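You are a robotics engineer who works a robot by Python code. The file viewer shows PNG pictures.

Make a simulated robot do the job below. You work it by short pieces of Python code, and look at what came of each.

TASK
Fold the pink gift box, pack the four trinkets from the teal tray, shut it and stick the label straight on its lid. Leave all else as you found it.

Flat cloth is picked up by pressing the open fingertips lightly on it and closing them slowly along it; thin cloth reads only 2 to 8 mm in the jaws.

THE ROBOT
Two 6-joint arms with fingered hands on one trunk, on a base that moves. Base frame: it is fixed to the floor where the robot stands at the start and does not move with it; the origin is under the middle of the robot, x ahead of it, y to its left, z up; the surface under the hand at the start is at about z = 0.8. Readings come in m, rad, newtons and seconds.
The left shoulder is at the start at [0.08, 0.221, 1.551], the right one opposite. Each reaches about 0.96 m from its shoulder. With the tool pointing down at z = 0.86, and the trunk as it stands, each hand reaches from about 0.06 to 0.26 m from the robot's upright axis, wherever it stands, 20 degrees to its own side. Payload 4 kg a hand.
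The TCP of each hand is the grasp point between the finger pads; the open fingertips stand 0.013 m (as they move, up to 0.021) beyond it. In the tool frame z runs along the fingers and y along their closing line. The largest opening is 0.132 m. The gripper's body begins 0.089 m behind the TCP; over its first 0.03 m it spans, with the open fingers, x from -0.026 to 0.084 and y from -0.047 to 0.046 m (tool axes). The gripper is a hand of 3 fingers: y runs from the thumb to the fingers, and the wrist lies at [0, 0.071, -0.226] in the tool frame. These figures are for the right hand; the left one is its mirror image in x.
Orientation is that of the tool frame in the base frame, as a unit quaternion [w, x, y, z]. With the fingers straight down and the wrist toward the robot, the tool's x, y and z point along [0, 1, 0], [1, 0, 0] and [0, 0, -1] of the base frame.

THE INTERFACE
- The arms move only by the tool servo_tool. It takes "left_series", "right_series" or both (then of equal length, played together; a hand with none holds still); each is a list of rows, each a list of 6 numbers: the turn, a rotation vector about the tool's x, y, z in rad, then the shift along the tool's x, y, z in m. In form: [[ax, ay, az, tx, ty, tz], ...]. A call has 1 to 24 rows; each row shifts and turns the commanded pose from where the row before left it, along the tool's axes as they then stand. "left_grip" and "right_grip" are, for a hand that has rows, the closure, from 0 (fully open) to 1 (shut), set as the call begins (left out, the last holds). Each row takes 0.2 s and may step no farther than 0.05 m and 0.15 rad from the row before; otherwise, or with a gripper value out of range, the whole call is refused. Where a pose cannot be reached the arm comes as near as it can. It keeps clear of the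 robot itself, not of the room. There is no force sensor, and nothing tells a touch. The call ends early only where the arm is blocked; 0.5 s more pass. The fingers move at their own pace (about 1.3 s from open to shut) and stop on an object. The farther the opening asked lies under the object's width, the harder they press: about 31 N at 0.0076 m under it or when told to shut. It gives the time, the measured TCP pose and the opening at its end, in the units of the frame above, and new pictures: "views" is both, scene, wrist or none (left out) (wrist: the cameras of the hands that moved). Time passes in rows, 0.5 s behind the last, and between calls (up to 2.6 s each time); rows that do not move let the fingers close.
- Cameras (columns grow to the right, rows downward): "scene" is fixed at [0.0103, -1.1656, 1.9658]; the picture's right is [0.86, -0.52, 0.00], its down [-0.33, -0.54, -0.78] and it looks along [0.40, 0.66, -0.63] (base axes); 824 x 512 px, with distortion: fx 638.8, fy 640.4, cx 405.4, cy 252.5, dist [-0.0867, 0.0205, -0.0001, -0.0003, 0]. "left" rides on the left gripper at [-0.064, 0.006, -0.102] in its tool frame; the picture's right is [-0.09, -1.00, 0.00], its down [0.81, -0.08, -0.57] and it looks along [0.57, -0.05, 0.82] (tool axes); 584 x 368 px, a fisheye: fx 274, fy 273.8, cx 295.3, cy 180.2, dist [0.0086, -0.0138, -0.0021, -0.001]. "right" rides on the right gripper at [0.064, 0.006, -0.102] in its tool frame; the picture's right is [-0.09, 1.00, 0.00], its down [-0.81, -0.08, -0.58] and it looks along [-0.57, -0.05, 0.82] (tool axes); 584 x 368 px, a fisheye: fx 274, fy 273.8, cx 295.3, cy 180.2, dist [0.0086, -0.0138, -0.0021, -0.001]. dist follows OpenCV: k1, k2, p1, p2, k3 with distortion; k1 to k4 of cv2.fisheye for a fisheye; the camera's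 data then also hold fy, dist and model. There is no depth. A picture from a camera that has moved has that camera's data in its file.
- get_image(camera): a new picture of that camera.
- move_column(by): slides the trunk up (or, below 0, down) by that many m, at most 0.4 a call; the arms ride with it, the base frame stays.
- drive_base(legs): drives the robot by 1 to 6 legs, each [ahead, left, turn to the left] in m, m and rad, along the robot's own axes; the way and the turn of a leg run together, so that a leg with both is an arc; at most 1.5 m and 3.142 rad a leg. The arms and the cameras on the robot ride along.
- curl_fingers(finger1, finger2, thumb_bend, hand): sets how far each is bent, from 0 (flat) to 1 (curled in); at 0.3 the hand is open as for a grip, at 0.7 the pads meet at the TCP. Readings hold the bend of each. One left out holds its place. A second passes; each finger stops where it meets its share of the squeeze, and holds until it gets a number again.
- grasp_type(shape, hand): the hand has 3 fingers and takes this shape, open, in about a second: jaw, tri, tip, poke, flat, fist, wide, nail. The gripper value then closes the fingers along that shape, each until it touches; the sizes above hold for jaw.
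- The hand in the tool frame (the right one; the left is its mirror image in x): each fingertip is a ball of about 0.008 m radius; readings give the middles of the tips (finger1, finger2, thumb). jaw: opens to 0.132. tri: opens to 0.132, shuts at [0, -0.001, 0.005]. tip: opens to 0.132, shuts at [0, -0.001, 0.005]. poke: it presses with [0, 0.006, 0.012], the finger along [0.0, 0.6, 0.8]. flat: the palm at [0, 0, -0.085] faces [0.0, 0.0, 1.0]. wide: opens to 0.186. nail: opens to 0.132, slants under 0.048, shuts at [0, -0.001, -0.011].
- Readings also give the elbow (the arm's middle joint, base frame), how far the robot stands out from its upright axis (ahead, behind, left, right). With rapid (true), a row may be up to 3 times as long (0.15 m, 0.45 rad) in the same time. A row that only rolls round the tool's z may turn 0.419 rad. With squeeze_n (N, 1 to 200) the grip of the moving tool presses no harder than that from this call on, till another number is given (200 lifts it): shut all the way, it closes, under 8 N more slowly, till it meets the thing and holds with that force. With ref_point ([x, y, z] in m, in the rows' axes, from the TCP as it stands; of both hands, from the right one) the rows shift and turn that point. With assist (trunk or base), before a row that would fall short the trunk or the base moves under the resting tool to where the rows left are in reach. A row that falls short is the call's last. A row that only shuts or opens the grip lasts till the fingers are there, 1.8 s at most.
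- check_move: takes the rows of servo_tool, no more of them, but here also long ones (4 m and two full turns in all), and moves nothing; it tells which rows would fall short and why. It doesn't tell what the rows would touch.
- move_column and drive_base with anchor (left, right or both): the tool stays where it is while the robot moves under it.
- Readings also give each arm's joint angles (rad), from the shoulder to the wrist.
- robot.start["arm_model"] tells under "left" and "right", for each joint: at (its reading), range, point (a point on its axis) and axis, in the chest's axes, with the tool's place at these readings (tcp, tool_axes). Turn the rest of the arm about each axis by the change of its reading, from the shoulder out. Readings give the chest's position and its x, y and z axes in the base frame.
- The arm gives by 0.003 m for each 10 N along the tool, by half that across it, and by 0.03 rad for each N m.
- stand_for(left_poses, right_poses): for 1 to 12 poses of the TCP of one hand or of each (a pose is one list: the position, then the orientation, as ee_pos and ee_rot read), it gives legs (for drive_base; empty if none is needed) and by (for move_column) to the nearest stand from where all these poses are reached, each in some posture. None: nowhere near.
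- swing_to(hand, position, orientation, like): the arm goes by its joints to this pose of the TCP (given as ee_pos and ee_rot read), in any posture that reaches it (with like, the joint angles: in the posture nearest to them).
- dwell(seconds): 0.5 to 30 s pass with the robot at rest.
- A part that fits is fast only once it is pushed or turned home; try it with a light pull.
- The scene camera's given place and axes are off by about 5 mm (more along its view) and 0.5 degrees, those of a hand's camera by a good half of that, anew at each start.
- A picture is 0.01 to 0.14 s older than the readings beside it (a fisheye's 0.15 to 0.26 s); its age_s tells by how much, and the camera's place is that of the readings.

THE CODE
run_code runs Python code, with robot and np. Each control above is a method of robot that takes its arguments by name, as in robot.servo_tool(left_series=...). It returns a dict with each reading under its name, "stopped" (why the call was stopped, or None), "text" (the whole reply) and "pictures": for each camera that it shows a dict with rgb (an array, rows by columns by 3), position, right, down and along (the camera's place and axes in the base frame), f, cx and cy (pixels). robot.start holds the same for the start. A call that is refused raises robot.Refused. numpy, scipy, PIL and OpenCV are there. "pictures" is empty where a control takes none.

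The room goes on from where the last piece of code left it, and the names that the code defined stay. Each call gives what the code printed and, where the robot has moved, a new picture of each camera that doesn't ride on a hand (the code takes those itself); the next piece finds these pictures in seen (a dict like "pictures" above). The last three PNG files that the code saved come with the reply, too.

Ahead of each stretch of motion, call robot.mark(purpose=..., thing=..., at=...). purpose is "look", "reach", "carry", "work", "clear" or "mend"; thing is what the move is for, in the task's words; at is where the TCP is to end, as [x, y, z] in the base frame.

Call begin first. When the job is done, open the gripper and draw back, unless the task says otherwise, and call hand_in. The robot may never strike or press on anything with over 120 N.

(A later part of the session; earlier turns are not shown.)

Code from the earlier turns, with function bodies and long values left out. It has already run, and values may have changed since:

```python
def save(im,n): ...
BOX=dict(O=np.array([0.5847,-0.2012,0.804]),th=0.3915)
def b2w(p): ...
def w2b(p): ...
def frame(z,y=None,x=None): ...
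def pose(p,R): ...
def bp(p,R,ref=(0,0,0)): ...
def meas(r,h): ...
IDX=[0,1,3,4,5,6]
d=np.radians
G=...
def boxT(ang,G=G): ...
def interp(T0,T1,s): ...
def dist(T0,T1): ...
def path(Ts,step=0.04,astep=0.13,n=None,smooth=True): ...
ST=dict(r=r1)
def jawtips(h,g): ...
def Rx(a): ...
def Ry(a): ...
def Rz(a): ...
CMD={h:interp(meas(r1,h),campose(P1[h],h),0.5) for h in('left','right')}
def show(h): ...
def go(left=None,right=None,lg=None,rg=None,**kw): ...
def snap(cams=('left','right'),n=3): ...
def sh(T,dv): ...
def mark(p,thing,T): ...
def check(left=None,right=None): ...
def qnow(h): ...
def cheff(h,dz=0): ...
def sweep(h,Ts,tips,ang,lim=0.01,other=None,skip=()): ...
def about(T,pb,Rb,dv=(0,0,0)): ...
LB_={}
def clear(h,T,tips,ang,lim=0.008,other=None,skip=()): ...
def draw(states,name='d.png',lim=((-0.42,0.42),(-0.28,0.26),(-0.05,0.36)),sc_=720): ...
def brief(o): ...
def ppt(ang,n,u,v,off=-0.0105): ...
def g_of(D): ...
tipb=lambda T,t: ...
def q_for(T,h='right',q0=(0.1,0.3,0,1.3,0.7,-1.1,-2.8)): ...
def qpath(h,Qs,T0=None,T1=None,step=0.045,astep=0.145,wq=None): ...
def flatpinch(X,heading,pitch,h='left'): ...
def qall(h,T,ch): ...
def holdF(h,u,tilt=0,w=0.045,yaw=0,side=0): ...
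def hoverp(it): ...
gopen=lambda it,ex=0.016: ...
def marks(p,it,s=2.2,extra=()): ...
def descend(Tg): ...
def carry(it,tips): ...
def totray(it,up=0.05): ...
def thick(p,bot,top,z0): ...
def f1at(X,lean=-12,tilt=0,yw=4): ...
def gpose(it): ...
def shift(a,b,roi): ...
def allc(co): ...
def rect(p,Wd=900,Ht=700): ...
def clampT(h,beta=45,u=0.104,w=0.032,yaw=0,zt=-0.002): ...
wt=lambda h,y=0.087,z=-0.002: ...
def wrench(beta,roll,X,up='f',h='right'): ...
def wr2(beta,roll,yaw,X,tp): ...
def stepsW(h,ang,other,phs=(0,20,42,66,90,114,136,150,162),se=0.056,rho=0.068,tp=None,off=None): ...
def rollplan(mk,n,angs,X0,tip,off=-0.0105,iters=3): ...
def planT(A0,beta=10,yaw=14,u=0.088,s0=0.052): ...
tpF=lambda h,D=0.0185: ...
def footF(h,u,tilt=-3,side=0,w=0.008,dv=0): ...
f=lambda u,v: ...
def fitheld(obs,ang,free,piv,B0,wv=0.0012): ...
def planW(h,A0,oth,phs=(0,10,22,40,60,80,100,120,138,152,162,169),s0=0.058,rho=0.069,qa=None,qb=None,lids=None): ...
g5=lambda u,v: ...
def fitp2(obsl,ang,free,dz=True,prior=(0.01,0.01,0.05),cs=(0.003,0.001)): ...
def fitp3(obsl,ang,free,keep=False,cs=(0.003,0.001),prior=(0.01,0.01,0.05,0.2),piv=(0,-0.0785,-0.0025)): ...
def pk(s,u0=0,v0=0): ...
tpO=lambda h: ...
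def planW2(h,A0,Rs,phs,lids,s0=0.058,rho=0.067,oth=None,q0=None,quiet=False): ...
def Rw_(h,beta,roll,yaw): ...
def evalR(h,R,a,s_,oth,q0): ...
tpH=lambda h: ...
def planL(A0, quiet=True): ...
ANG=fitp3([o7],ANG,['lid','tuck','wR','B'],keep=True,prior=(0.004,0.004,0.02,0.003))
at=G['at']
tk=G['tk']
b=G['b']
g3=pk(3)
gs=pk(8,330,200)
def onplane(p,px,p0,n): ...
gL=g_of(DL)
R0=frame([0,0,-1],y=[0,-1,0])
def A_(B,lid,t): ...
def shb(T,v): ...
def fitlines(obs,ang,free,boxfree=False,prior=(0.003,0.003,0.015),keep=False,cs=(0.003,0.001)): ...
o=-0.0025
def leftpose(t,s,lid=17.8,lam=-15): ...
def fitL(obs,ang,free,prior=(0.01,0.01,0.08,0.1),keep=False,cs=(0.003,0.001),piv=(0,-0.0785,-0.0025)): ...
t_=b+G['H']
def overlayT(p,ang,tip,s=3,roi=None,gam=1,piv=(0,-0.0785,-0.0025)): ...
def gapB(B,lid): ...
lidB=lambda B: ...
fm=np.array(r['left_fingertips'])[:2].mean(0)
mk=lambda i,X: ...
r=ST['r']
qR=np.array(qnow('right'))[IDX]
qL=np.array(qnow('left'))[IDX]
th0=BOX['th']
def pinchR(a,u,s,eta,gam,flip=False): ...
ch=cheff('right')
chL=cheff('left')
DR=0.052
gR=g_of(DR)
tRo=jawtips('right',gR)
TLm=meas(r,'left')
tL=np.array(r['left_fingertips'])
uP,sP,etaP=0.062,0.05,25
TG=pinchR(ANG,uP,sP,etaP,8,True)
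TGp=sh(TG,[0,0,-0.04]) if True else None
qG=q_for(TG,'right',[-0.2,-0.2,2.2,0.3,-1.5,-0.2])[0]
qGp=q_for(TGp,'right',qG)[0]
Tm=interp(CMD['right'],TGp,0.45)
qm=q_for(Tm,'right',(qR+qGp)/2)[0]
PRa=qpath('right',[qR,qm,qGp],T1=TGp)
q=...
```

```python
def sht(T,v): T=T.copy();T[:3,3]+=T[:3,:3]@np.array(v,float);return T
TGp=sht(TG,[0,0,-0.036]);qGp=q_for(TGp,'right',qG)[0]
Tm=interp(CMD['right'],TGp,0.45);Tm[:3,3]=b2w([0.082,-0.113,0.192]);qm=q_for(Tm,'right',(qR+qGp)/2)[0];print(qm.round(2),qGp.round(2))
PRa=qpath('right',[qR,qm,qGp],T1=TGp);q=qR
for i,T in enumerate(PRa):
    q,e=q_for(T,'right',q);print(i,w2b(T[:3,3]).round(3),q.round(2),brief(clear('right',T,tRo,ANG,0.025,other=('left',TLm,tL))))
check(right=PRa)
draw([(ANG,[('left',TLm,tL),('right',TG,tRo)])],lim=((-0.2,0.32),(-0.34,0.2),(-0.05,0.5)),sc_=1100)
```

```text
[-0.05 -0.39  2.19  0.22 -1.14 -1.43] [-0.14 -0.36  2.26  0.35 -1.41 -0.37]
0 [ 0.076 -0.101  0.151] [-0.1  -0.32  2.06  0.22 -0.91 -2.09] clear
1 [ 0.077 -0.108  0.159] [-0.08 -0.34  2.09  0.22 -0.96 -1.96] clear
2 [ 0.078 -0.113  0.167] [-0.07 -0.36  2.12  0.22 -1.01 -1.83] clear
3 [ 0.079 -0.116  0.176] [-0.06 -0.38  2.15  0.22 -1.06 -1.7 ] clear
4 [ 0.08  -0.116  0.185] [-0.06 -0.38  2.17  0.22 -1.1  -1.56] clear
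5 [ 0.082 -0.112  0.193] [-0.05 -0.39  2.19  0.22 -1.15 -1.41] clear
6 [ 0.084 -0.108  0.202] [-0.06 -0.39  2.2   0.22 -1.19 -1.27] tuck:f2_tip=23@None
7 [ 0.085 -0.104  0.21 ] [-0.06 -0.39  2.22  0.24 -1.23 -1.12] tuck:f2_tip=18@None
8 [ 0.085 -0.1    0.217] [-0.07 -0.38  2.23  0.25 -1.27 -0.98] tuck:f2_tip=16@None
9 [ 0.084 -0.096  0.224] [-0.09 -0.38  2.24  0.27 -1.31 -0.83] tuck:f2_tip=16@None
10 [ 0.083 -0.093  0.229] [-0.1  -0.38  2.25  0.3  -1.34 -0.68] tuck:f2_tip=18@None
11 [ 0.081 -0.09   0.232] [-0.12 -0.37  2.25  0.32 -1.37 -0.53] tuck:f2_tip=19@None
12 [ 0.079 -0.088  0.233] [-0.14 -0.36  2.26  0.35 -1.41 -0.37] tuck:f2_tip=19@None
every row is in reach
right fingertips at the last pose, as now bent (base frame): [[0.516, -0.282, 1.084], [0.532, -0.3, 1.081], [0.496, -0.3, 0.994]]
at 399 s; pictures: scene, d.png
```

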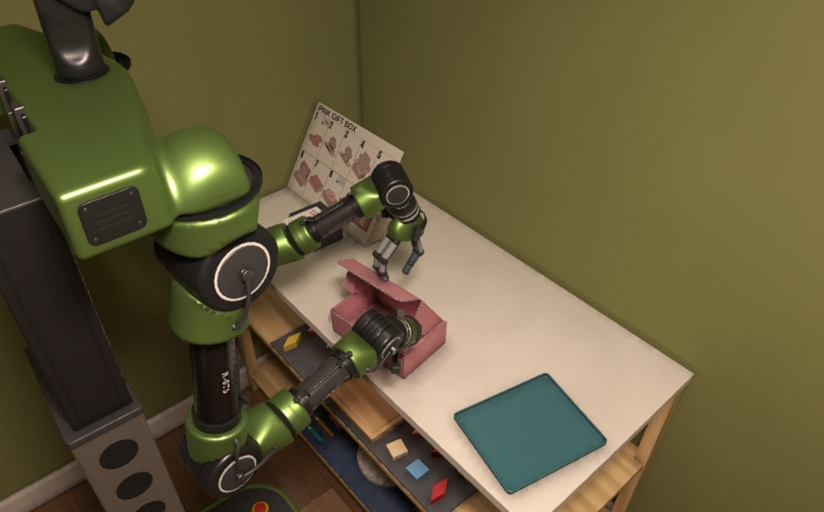

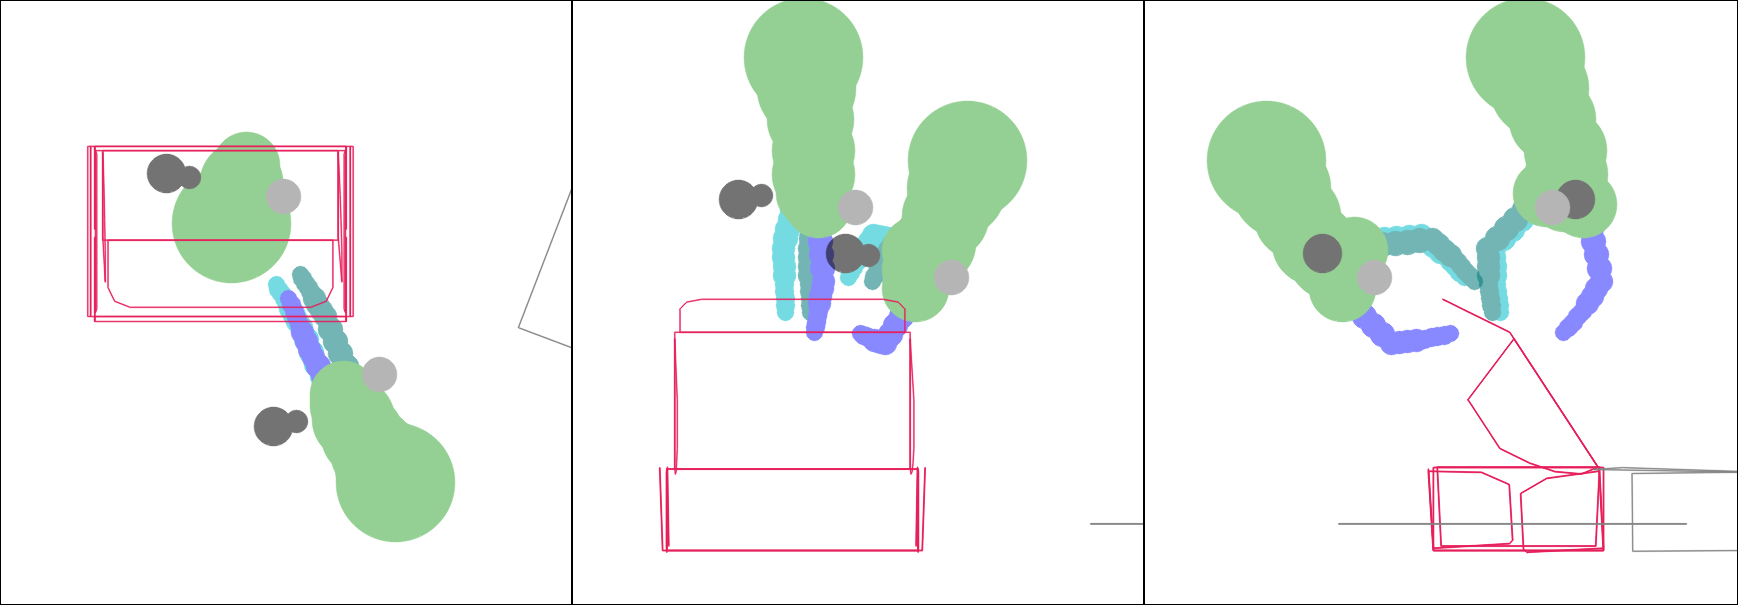

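```python
mark('mend','tuck flap of the pink gift box',TGp)
go(right=PRa,rg=gR)
P=snap(['left','right','scene'],3)
save(overlayT(P['left'],ANG,0),'a.png');save(overlayT(P['scene'],ANG,0,8,(320,200,470,400)),'c.png');save(overlayT(P['right'],ANG,0),'b.png')
show('left')
```

```text
right t 402.0 tcp [ 0.0789 -0.0872  0.2345] err mm [-0.4  0.3  1.4] deg [ 0.3  0.2 -0.1] gap 0.0353 q [-0.14 -0.37  2.26  0.35 -1.4  -0.37] 
   tips tool [[12.0, 24.9, 4.8], [-12.4, 26.2, 6.1], [0.1, -26.0, 4.3]] box [[66.1, -80.2, 258.5], [87.7, -68.9, 256.1], [76.9, -91.6, 208.6]]
left t 402.0 tcp [0.0127 0.0118 0.2101] err mm [-0.7 -1.8  1.9] deg [-0.  -0.3  0. ] gap 0.0471 q [-0.41  0.42  1.61 -0.13 -1.63 -2.84] 
   tips tool [[-11.8, 31.4, 3.9], [12.3, 31.6, 6.2], [0.1, -33.2, 4.2]] box [[-6.0, -15.9, 214.9], [17.3, -22.3, 212.9], [20.0, 41.7, 196.9]]
at 402 s; pictures: scene, a.png, c.png, b.png
```

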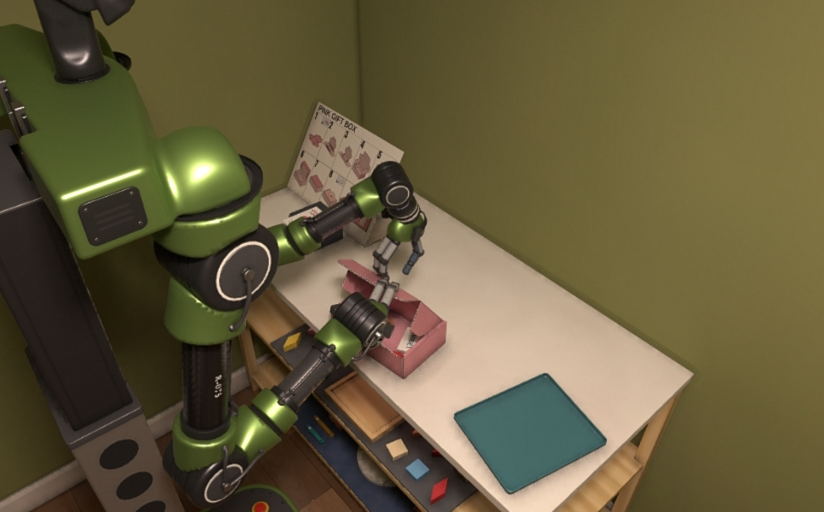

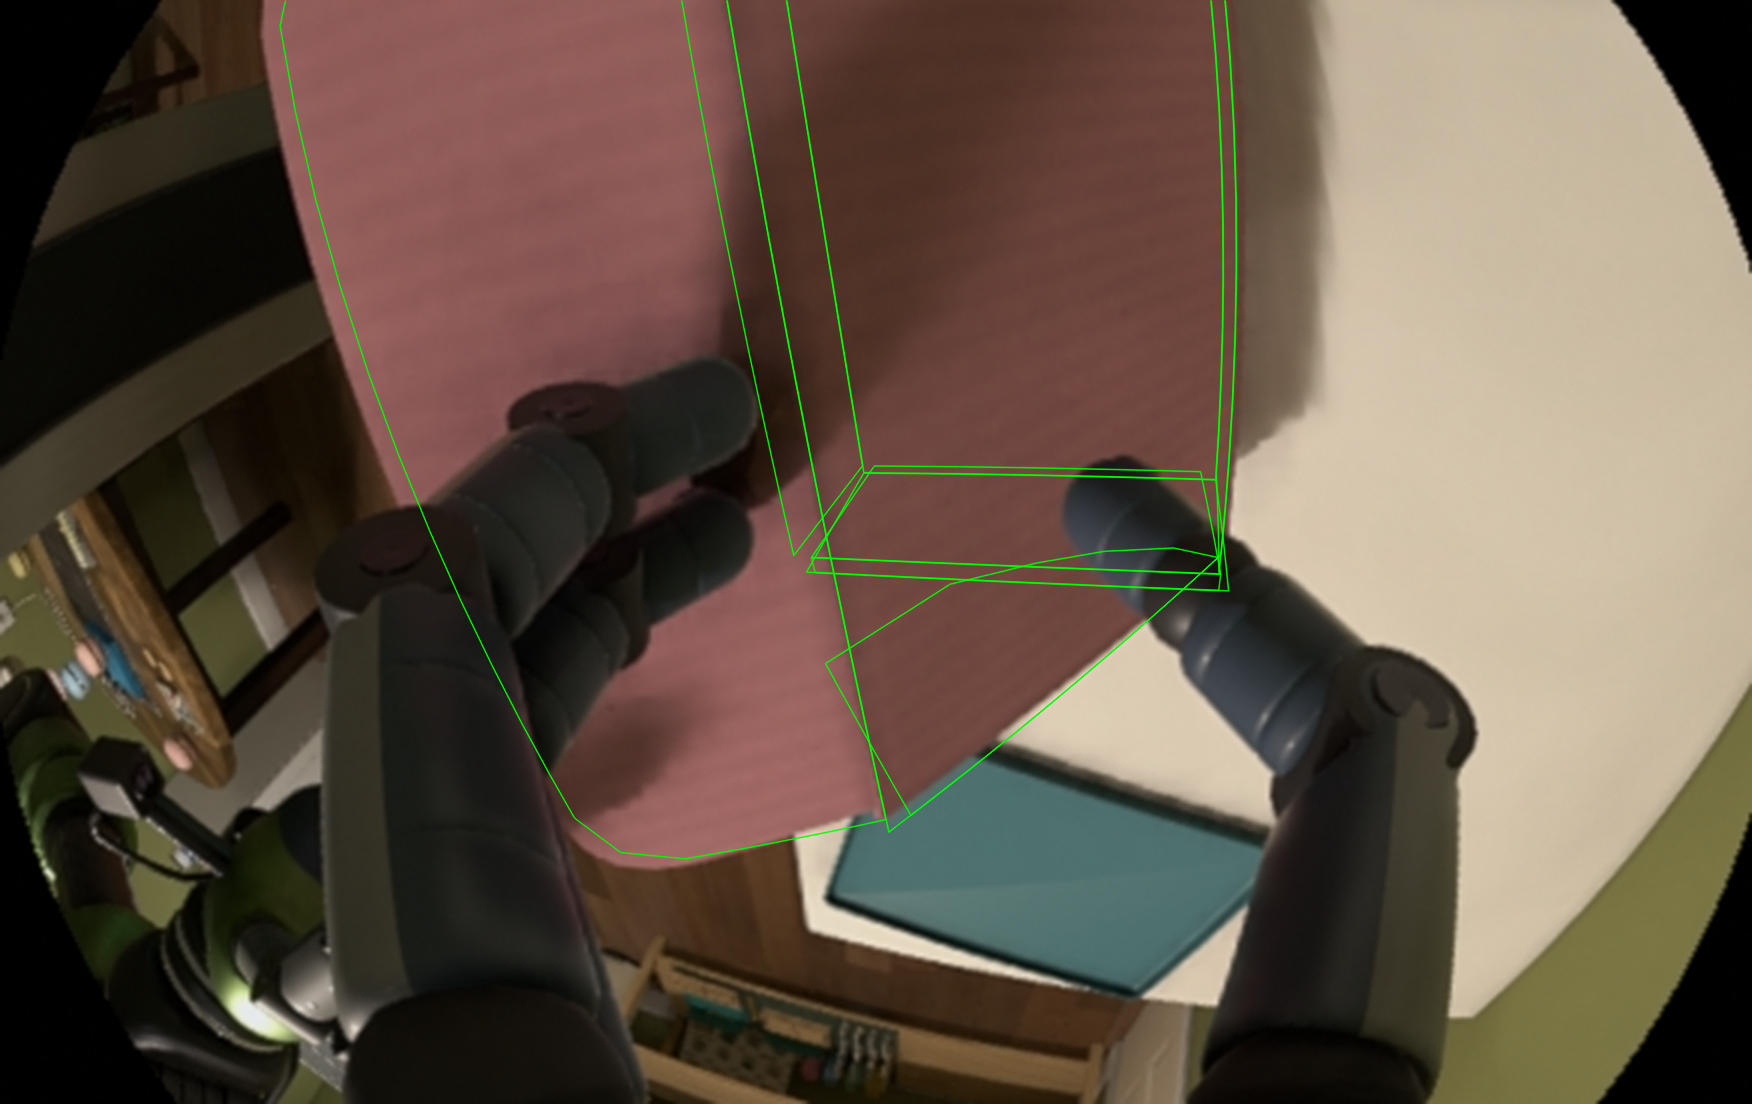

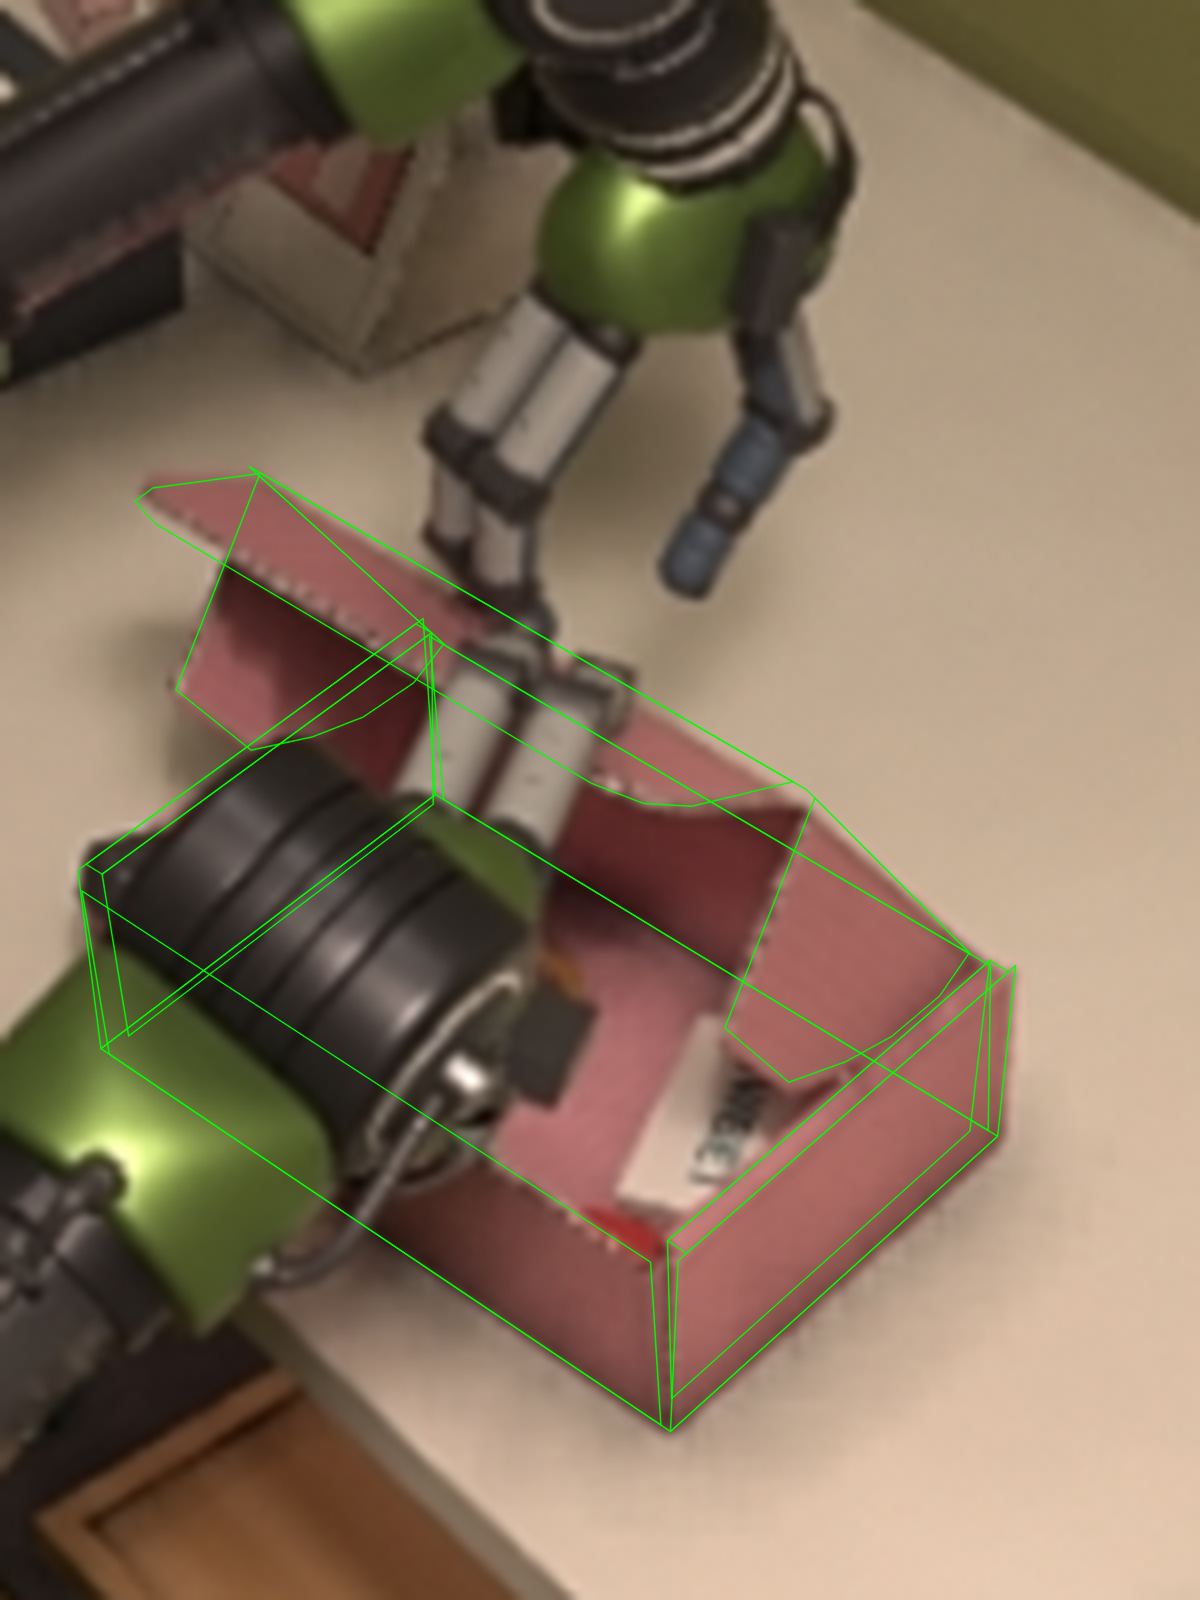

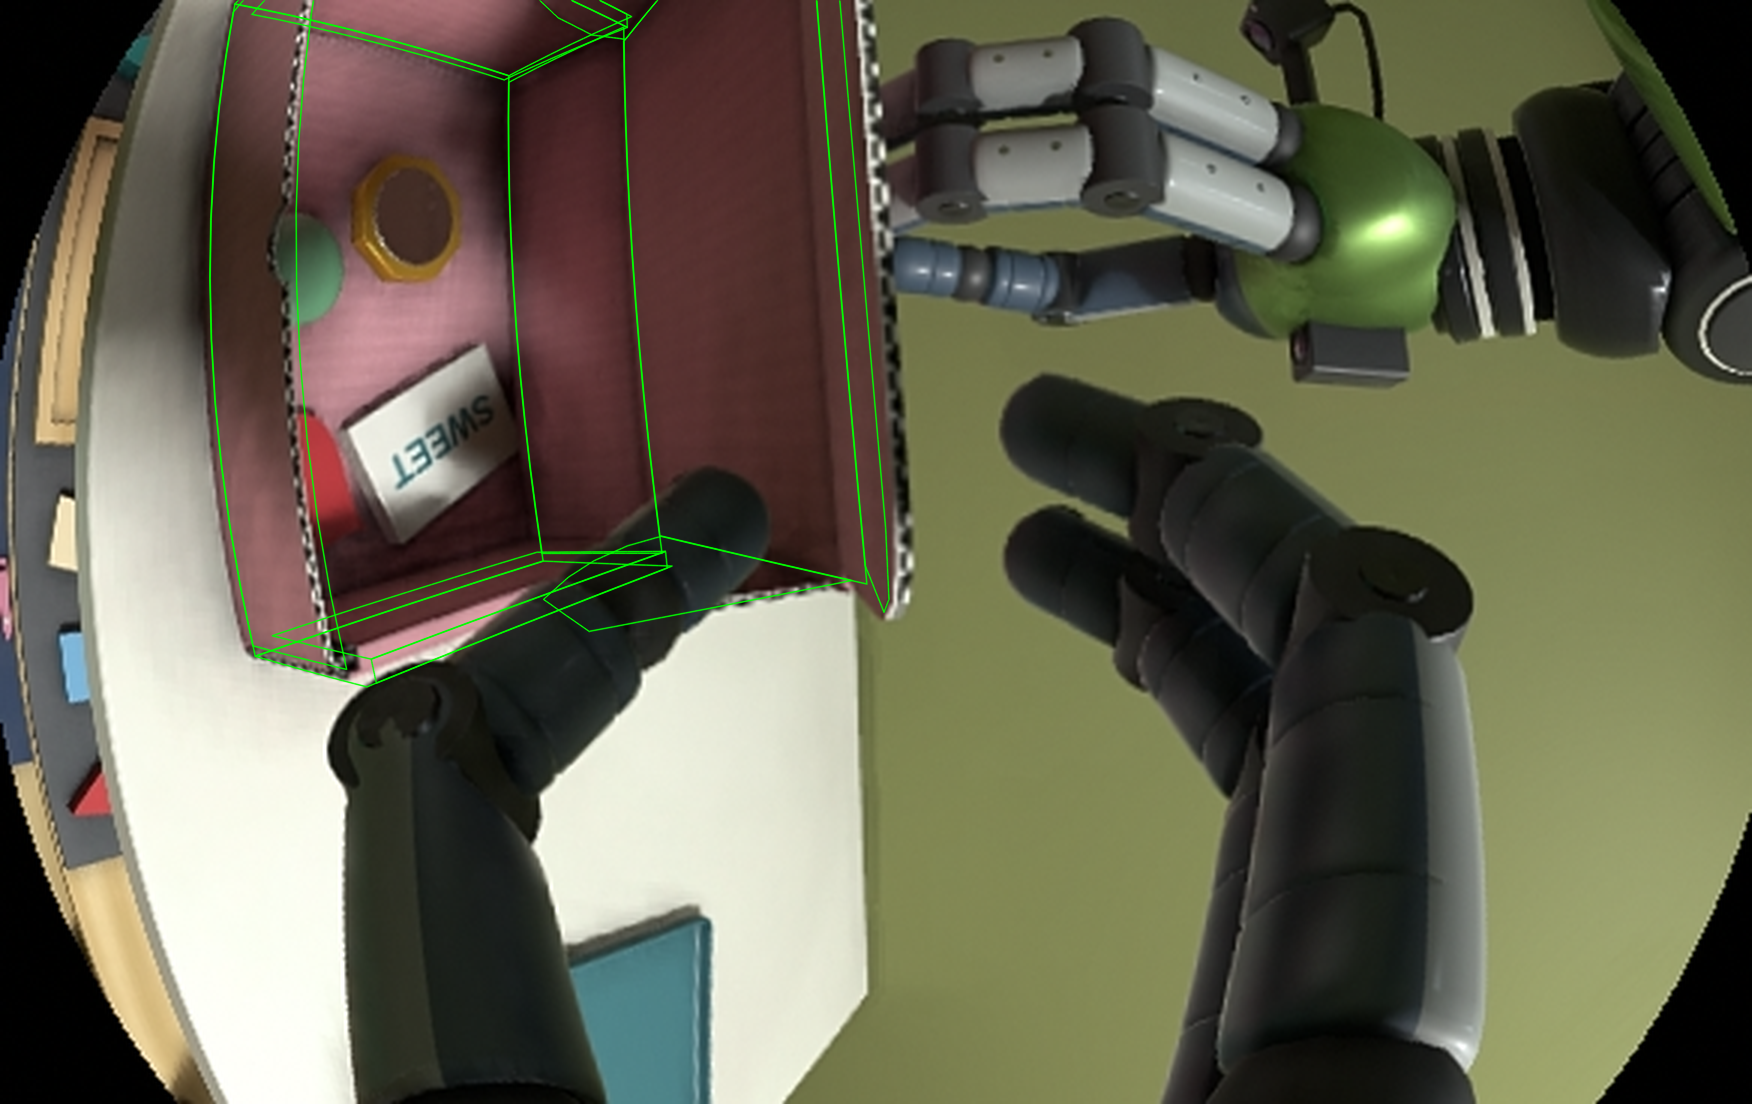

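```python
pl,pr,ps=P['left'],P['right'],P['scene']
obs=[(pr,'tuck',(-.1,tk,-.001),(.1,tk,-.001),g3(867,20)),(pr,'tuck',(-.1,tk,-.001),(.1,tk,-.001),g3(902,500)),(pr,'lid',(-.1,.3),(.1,.3),g3(803,20)),(pr,'lid',(-.1,.3),(.1,.3),g3(836,450)),(pr,'base',(-.1125,b,0),None,g3(507,84)),(pr,'lid',(-.1,.1515),(.1,.1515),g3(631,250)),(pr,'F',(G['ae'],-t_,-.001),None,g3(335,672)),(pr,'F',(-.1,-t_,-.001),(.1,-t_,-.001),g3(302,20)),(pr,'base',(.1205,-b-.002,-.0025),None,g3(245,652)),(pr,'base',(-.1,-b-.002,-.0025),(.1,-b-.002,-.0025),g3(207,250)),(pr,'lid',(.107,.3),None,g3(851,587)),
(pl,'lid',(.107,.30,o),None,g3(883,822)),(pl,'tuck',(-.1,tk,o),(.1,tk,o),g3(272,100)),(pl,'tuck',(-.1,tk,o),(.1,tk,o),g3(400,490)),(pl,'lid',(-.1,.3,o),(.1,.3,o),g3(730,40)),(pl,'lid',(-.1,.3,o),(.1,.3,o),g3(826,560)),(pl,'lid',(.107,.16,o),(.107,.3,o),g3(1100,655)),(pl,'tuck',(at,.3,o),(at,.35,o),g3(780,845)),(pl,'lid',(-.1,.1515,o),(.1,.1515,o),g3(1241,100)),
(ps,'base',(.1205,-b-.001,-.0025),None,gs(672,1434)),(ps,'base',(.1205,b+.001,-.0025),None,gs(998,1152))]
a=fitL(obs,{**ANG,'tuck':25},['B','lid','tuck','F'],keep=True,prior=(0.003,0.003,0.02,0.005))
ANG.update(a)
```

```text
O [ 0.567  -0.1973  0.8059] moved [0.  0.3 0. ] th 17.06 tip -0.1 {'B': 93.4, 'lid': 31.7, 'tuck': 23.2, 'F': 84.5} res [-1.1  0.8  0.   0.3  0.8  0.   0.8  0.   3.2 -1.2  0.6  0.4  0.3 -2.2  0.1  0.4  1.2 -1.6 -0.2  1.2  0.9]
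left tuck [[-0.0059, 0.0141, -0.0142], [0.0174, 0.0183, -0.0091], [0.0198, -0.0444, -0.0295]]
left lid [[-0.0059, 0.0185, -0.0075], [0.0174, 0.0204, -0.0012], [0.0198, -0.0292, -0.0445]]
right wR [[-0.0475, 0.3909, 0.0416], [-0.0543, 0.3824, 0.0197], [-0.0091, 0.3565, 0.0328]]
at 402 s; pictures: none, as the robot has not moved
```

```python
TG=pinchR(ANG,uP,sP,etaP,8,True);TG=sh(TG,[0,0,-0.001])
r=ST['r'];TLm=meas(r,'left');tL=np.array(r['left_fingertips'])
Pg=path([CMD['right'],TG],step=0.015,astep=0.05);print(len(Pg),brief(sweep('right',Pg,tRo,ANG,0.02,other=('left',TLm,tL))))
check(right=Pg)
mark('reach','tuck flap of the pink gift box',TG)
go(right=Pg)
go(right=[TG],rg=1.0,squeeze_n=31)
P=snap(['left','right'],2)
save(overlayT(P['left'],ANG,0),'a.png');save(overlayT(P['right'],ANG,0),'b.png')
```

```text
3 tuck:f1_tip=14@1 hand:f1_tip=18@2
every row is in reach
right fingertips at the last pose, as now bent (base frame): [[0.536, -0.26, 1.054], [0.552, -0.278, 1.05], [0.523, -0.276, 1.005]]
right t 403.1 tcp [ 0.0631 -0.0573  0.2244] err mm [-1.   1.1  0.6] deg [0.  0.4 0. ] gap 0.0353 q [-0.2  -0.24  2.18  0.32 -1.52 -0.27] 
   tips tool [[12.0, 24.9, 4.8], [-12.4, 26.2, 6.1], [0.1, -26.0, 4.3]] box [[50.4, -47.9, 247.6], [71.9, -36.8, 244.0], [61.0, -64.2, 199.1]]
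right t 405.4 tcp [ 0.0628 -0.0572  0.2241] err mm [-1.3  1.2  0.3] deg [0.1 0.4 0.1] gap 0.0019 q [-0.2  -0.24  2.18  0.32 -1.52 -0.27] 
   tips tool [[11.8, 7.8, 5.3], [-12.2, 6.3, 4.8], [-0.2, -6.4, 1.8]] box [[50.0, -54.2, 231.4], [71.9, -45.9, 226.0], [62.2, -58.2, 217.6]]
at 405 s; pictures: scene, a.png, b.png
```

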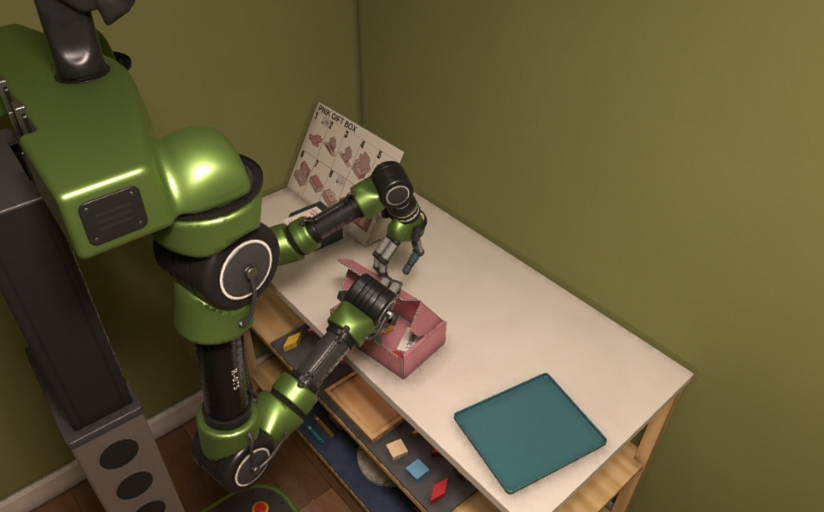

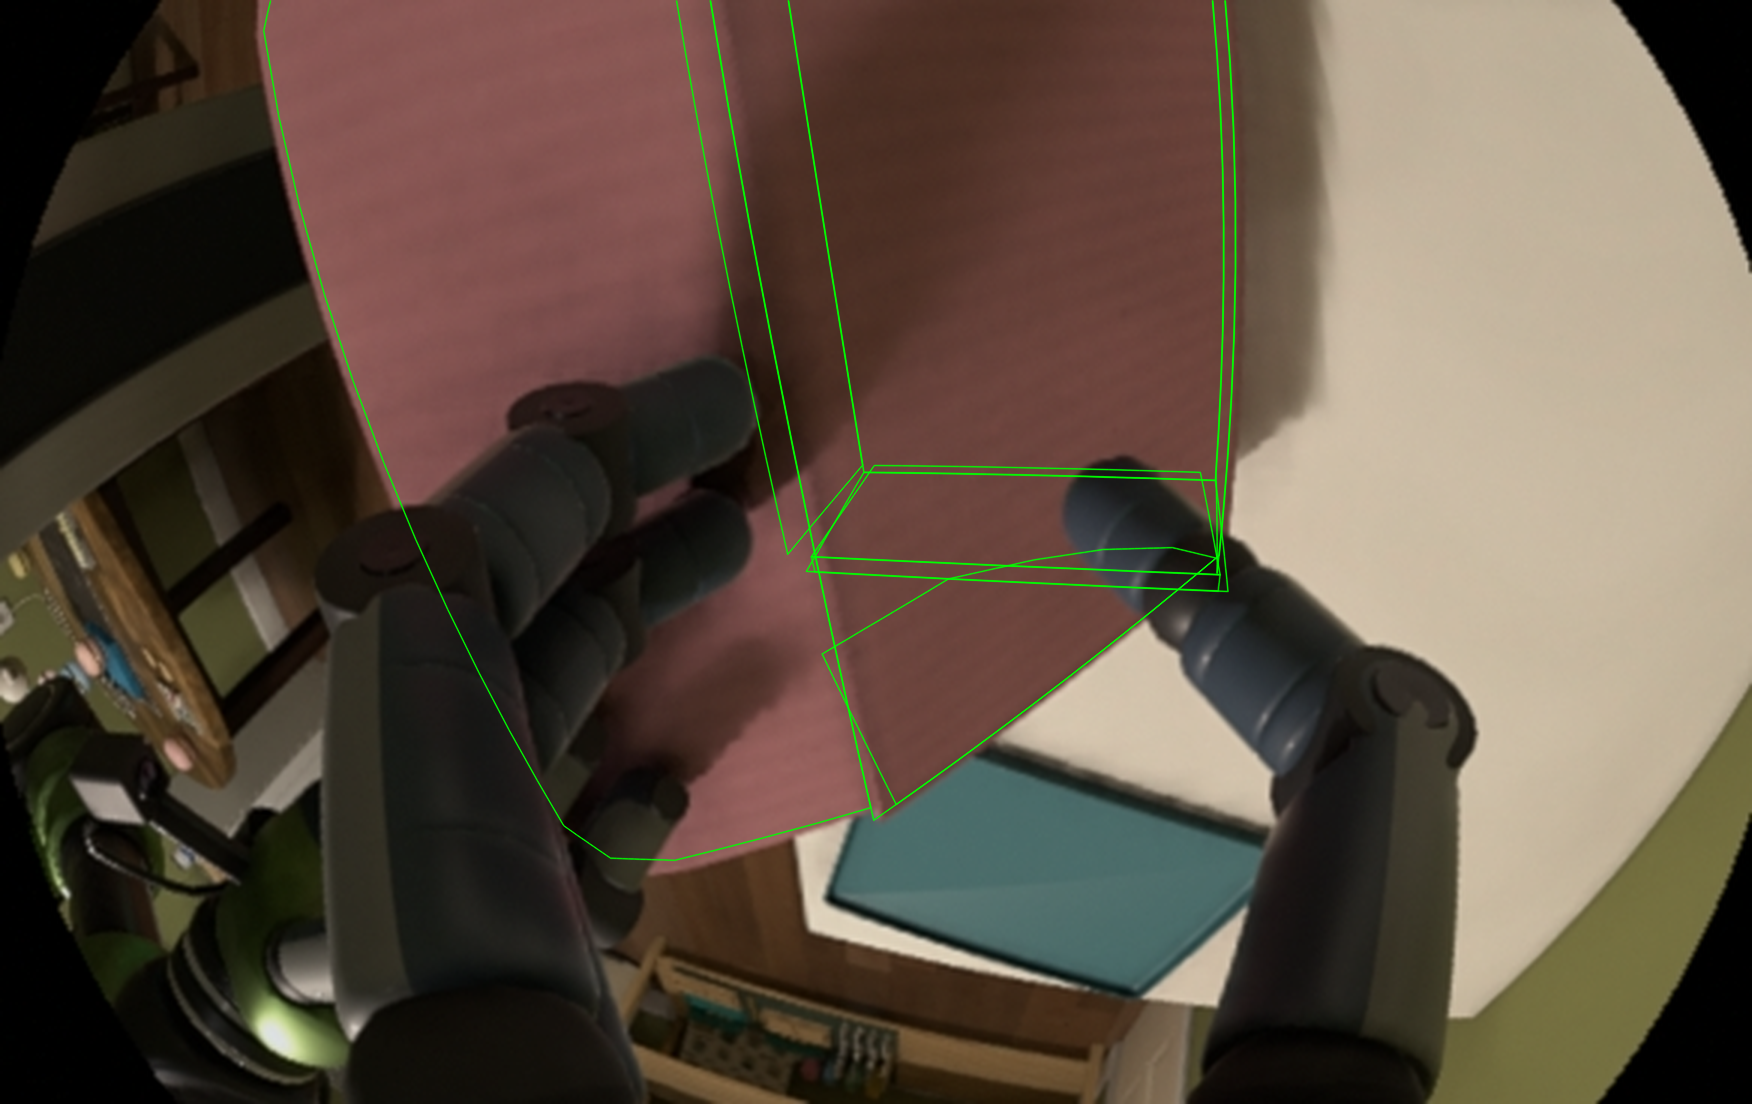

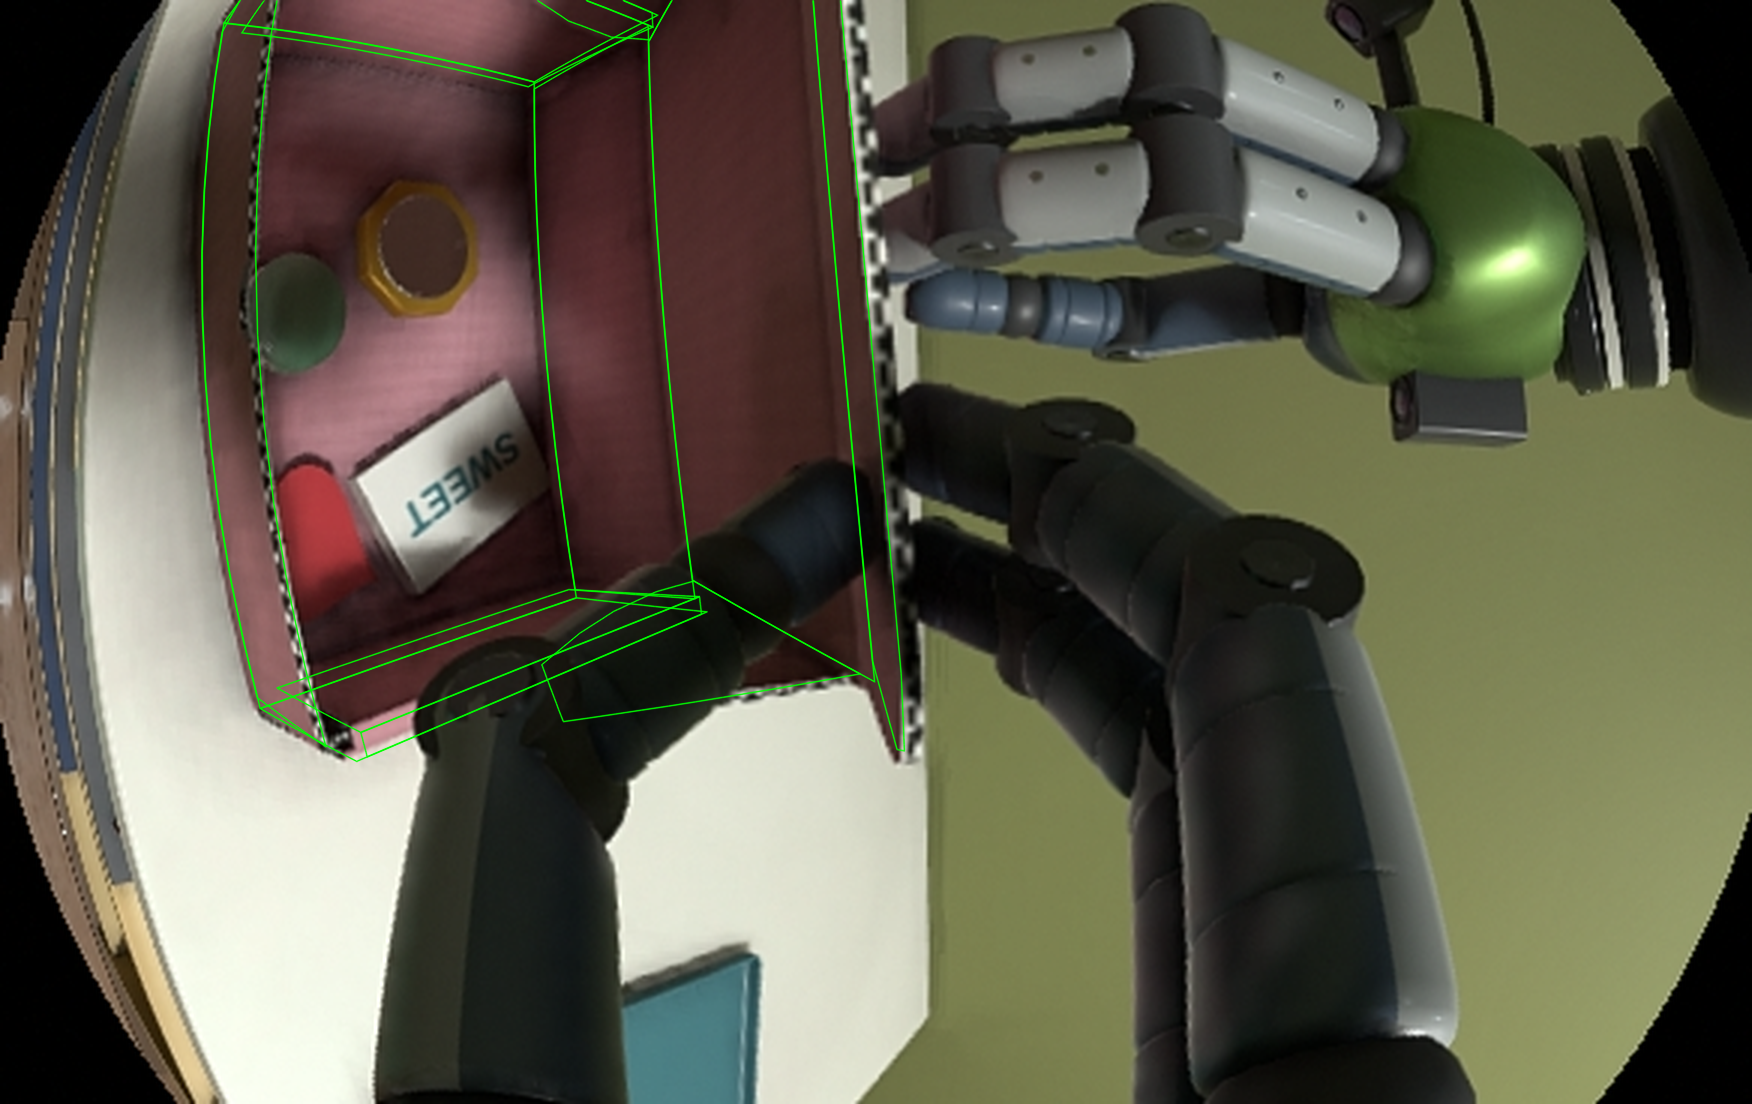

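```python
r=ST['r'];tRc=np.array(r['right_fingertips']);qR=np.array(qnow('right'))[IDX];qL=np.array(qnow('left'))[IDX]
tL=jawtips('left',gL);tL[:2,1]=0.0312;tL[2,1]=-0.0332;fm=tL[:2].mean(0)
key=[(93.4,31.7,23,8),(93.4,31,28,11),(93,29.5,35,14),(92.5,28,43,16),(92,26,52,17),(91.5,24,61,17),(91,22,70,16),(90.5,20,79,14),(90,18.5,88,11),(90,17,96,8),(90,16,103,5),(90,15,109,2)]
angs=[A_(*k[:3]) for k in key]
TRs=[sh(pinchR(a,uP,sP,etaP,k[3],True),[0,0,-0.001]) for a,k in zip(angs,key)]
uL=-0.005
def leftat(a,s,gap,lam,yaw=0): return bp(ppt(a,'tuck',uL,.3+s,-0.0105-gap),Rz(yaw)@Rx(lam)@R0,fm)
n=len(key);TLs_=[]
for i,a in enumerate(angs):
    f=i/(n-1);TLs_.append(leftat(a,0.018+(0.036-0.018)*f,np.interp(i,[0,1,4,n-1],[0.010,0.011,0.011,0.011]),-16-6*f,-13*max(0,1-i/6)))
q=qR;ql=qL
for k,a,T,Tl in zip(key,angs,TRs,TLs_):
    q,e=q_for(T,'right',q);ql,e2=q_for(Tl,'left',ql)
    print(k,w2b(T[:3,3]).round(3),q.round(2),brief(clear('right',T,tRc,a,0.025,other=('left',Tl,tL),skip=('tuck',))),'| L',tipb(Tl,fm).round(3),ql.round(2),brief(clear('left',Tl,tL,a,0.025)))
draw([(angs[i],[('left',TLs_[i],tL),('right',TRs[i],tRc)]) for i in(5,n-1)],lim=((-0.2,0.32),(-0.34,0.2),(-0.05,0.5)),sc_=1100)
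```

```text
(93.4, 31.7, 23, 8) [ 0.064 -0.058  0.224] [-0.2  -0.24  2.18  0.32 -1.52 -0.27] clear | L [-0.005 -0.017  0.222] [-0.39  0.41  1.65 -0.13 -1.66 -2.86] lid:f1_tip=19@None tuck:f2_tip=11@None
(93.4, 31, 28, 11) [ 0.064 -0.059  0.221] [-0.2  -0.31  2.16  0.32 -1.32 -0.33] clear | L [-0.005 -0.018  0.225] [-0.39  0.42  1.65 -0.14 -1.68 -2.82] lid:f1_tip=21@None tuck:f2_tip=12@None
(93, 29.5, 35, 14) [ 0.064 -0.057  0.219] [-0.21 -0.35  2.12  0.35 -1.1  -0.41] clear | L [-0.005 -0.018  0.227] [-0.38  0.43  1.65 -0.15 -1.69 -2.8 ] lid:f1_tip=22@None tuck:f2_tip=13@None
(92.5, 28, 43, 16) [ 0.064 -0.053  0.217] [-0.21 -0.38  2.05  0.39 -0.88 -0.51] clear | L [-0.005 -0.017  0.229] [-0.38  0.43  1.64 -0.16 -1.71 -2.77] lid:f1_tip=23@None tuck:f2_tip=13@None
(92, 26, 52, 17) [ 0.064 -0.049  0.214] [-0.21 -0.38  1.96  0.48 -0.68 -0.64] clear | L [-0.005 -0.015  0.231] [-0.37  0.44  1.63 -0.16 -1.72 -2.74] lid:f1_tip=24@None tuck:f2_tip=13@None
(91.5, 24, 61, 17) [ 0.064 -0.043  0.21 ] [-0.21 -0.37  1.87  0.62 -0.52 -0.82] clear | L [-0.005 -0.013  0.231] [-0.37  0.45  1.62 -0.17 -1.73 -2.71] tuck:f2_tip=13@None
(91, 22, 70, 16) [ 0.064 -0.036  0.207] [-0.21 -0.34  1.78  0.83 -0.39 -1.06] clear | L [-0.005 -0.011  0.231] [-0.36  0.46  1.61 -0.18 -1.74 -2.68] lid:th_tip=22@None tuck:f1_tip=14@None
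(90.5, 20, 79, 14) [ 0.064 -0.029  0.203] [-0.21 -0.31  1.69  1.12 -0.32 -1.37] clear | L [-0.005 -0.008  0.23 ] [-0.35  0.47  1.58 -0.17 -1.73 -2.68] lid:th_tip=17@None tuck:f1_tip=13@None
(90, 18.5, 88, 11) [ 0.064 -0.022  0.199] [-0.21 -0.27  1.6   1.5  -0.29 -1.76] wR:th_1=25@None | L [-0.005 -0.006  0.227] [-0.35  0.47  1.56 -0.16 -1.73 -2.68] lid:th_tip=12@None tuck:f1_tip=14@None
(90, 17, 96, 8) [ 0.064 -0.017  0.194] [-0.21 -0.23  1.52  1.85 -0.3  -2.14] F:palm=24@None oR:palm=25@None sR:palm=25@None iR:palm=25@None wR:th_1=23@None | L [-0.005 -0.005  0.223] [-0.35  0.48  1.55 -0.16 -1.72 -2.68] lid:th_tip=9@None tuck:f1_tip=13@None
(90, 16, 103, 5) [ 0.064 -0.012  0.19 ] [-0.21 -0.19  1.44  2.12 -0.34 -2.42] F:palm=14@None eFR:palm=16@None oR:palm=14@None sR:palm=14@None iR:palm=14@None wR:th_1=20@None | L [-0.005 -0.004  0.219] [-0.34  0.48  1.53 -0.15 -1.71 -2.68] lid:th_tip=5@None tuck:f1_tip=14@None
(90, 15, 109, 2) [ 0.064 -0.007  0.187] [-0.21 -0.16  1.37  2.26 -0.38 -2.58] F:palm=9@None eFR:palm=10@None oR:palm=8@None sR:palm=7@None iR:palm=7@None wR:th_1=18@None | L [-0.005 -0.003  0.215] [-0.34  0.48  1.51 -0.15 -1.71 -2.68] lid:th_tip=3@None tuck:f1_tip=14@None
at 405 s; pictures: d.png
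```

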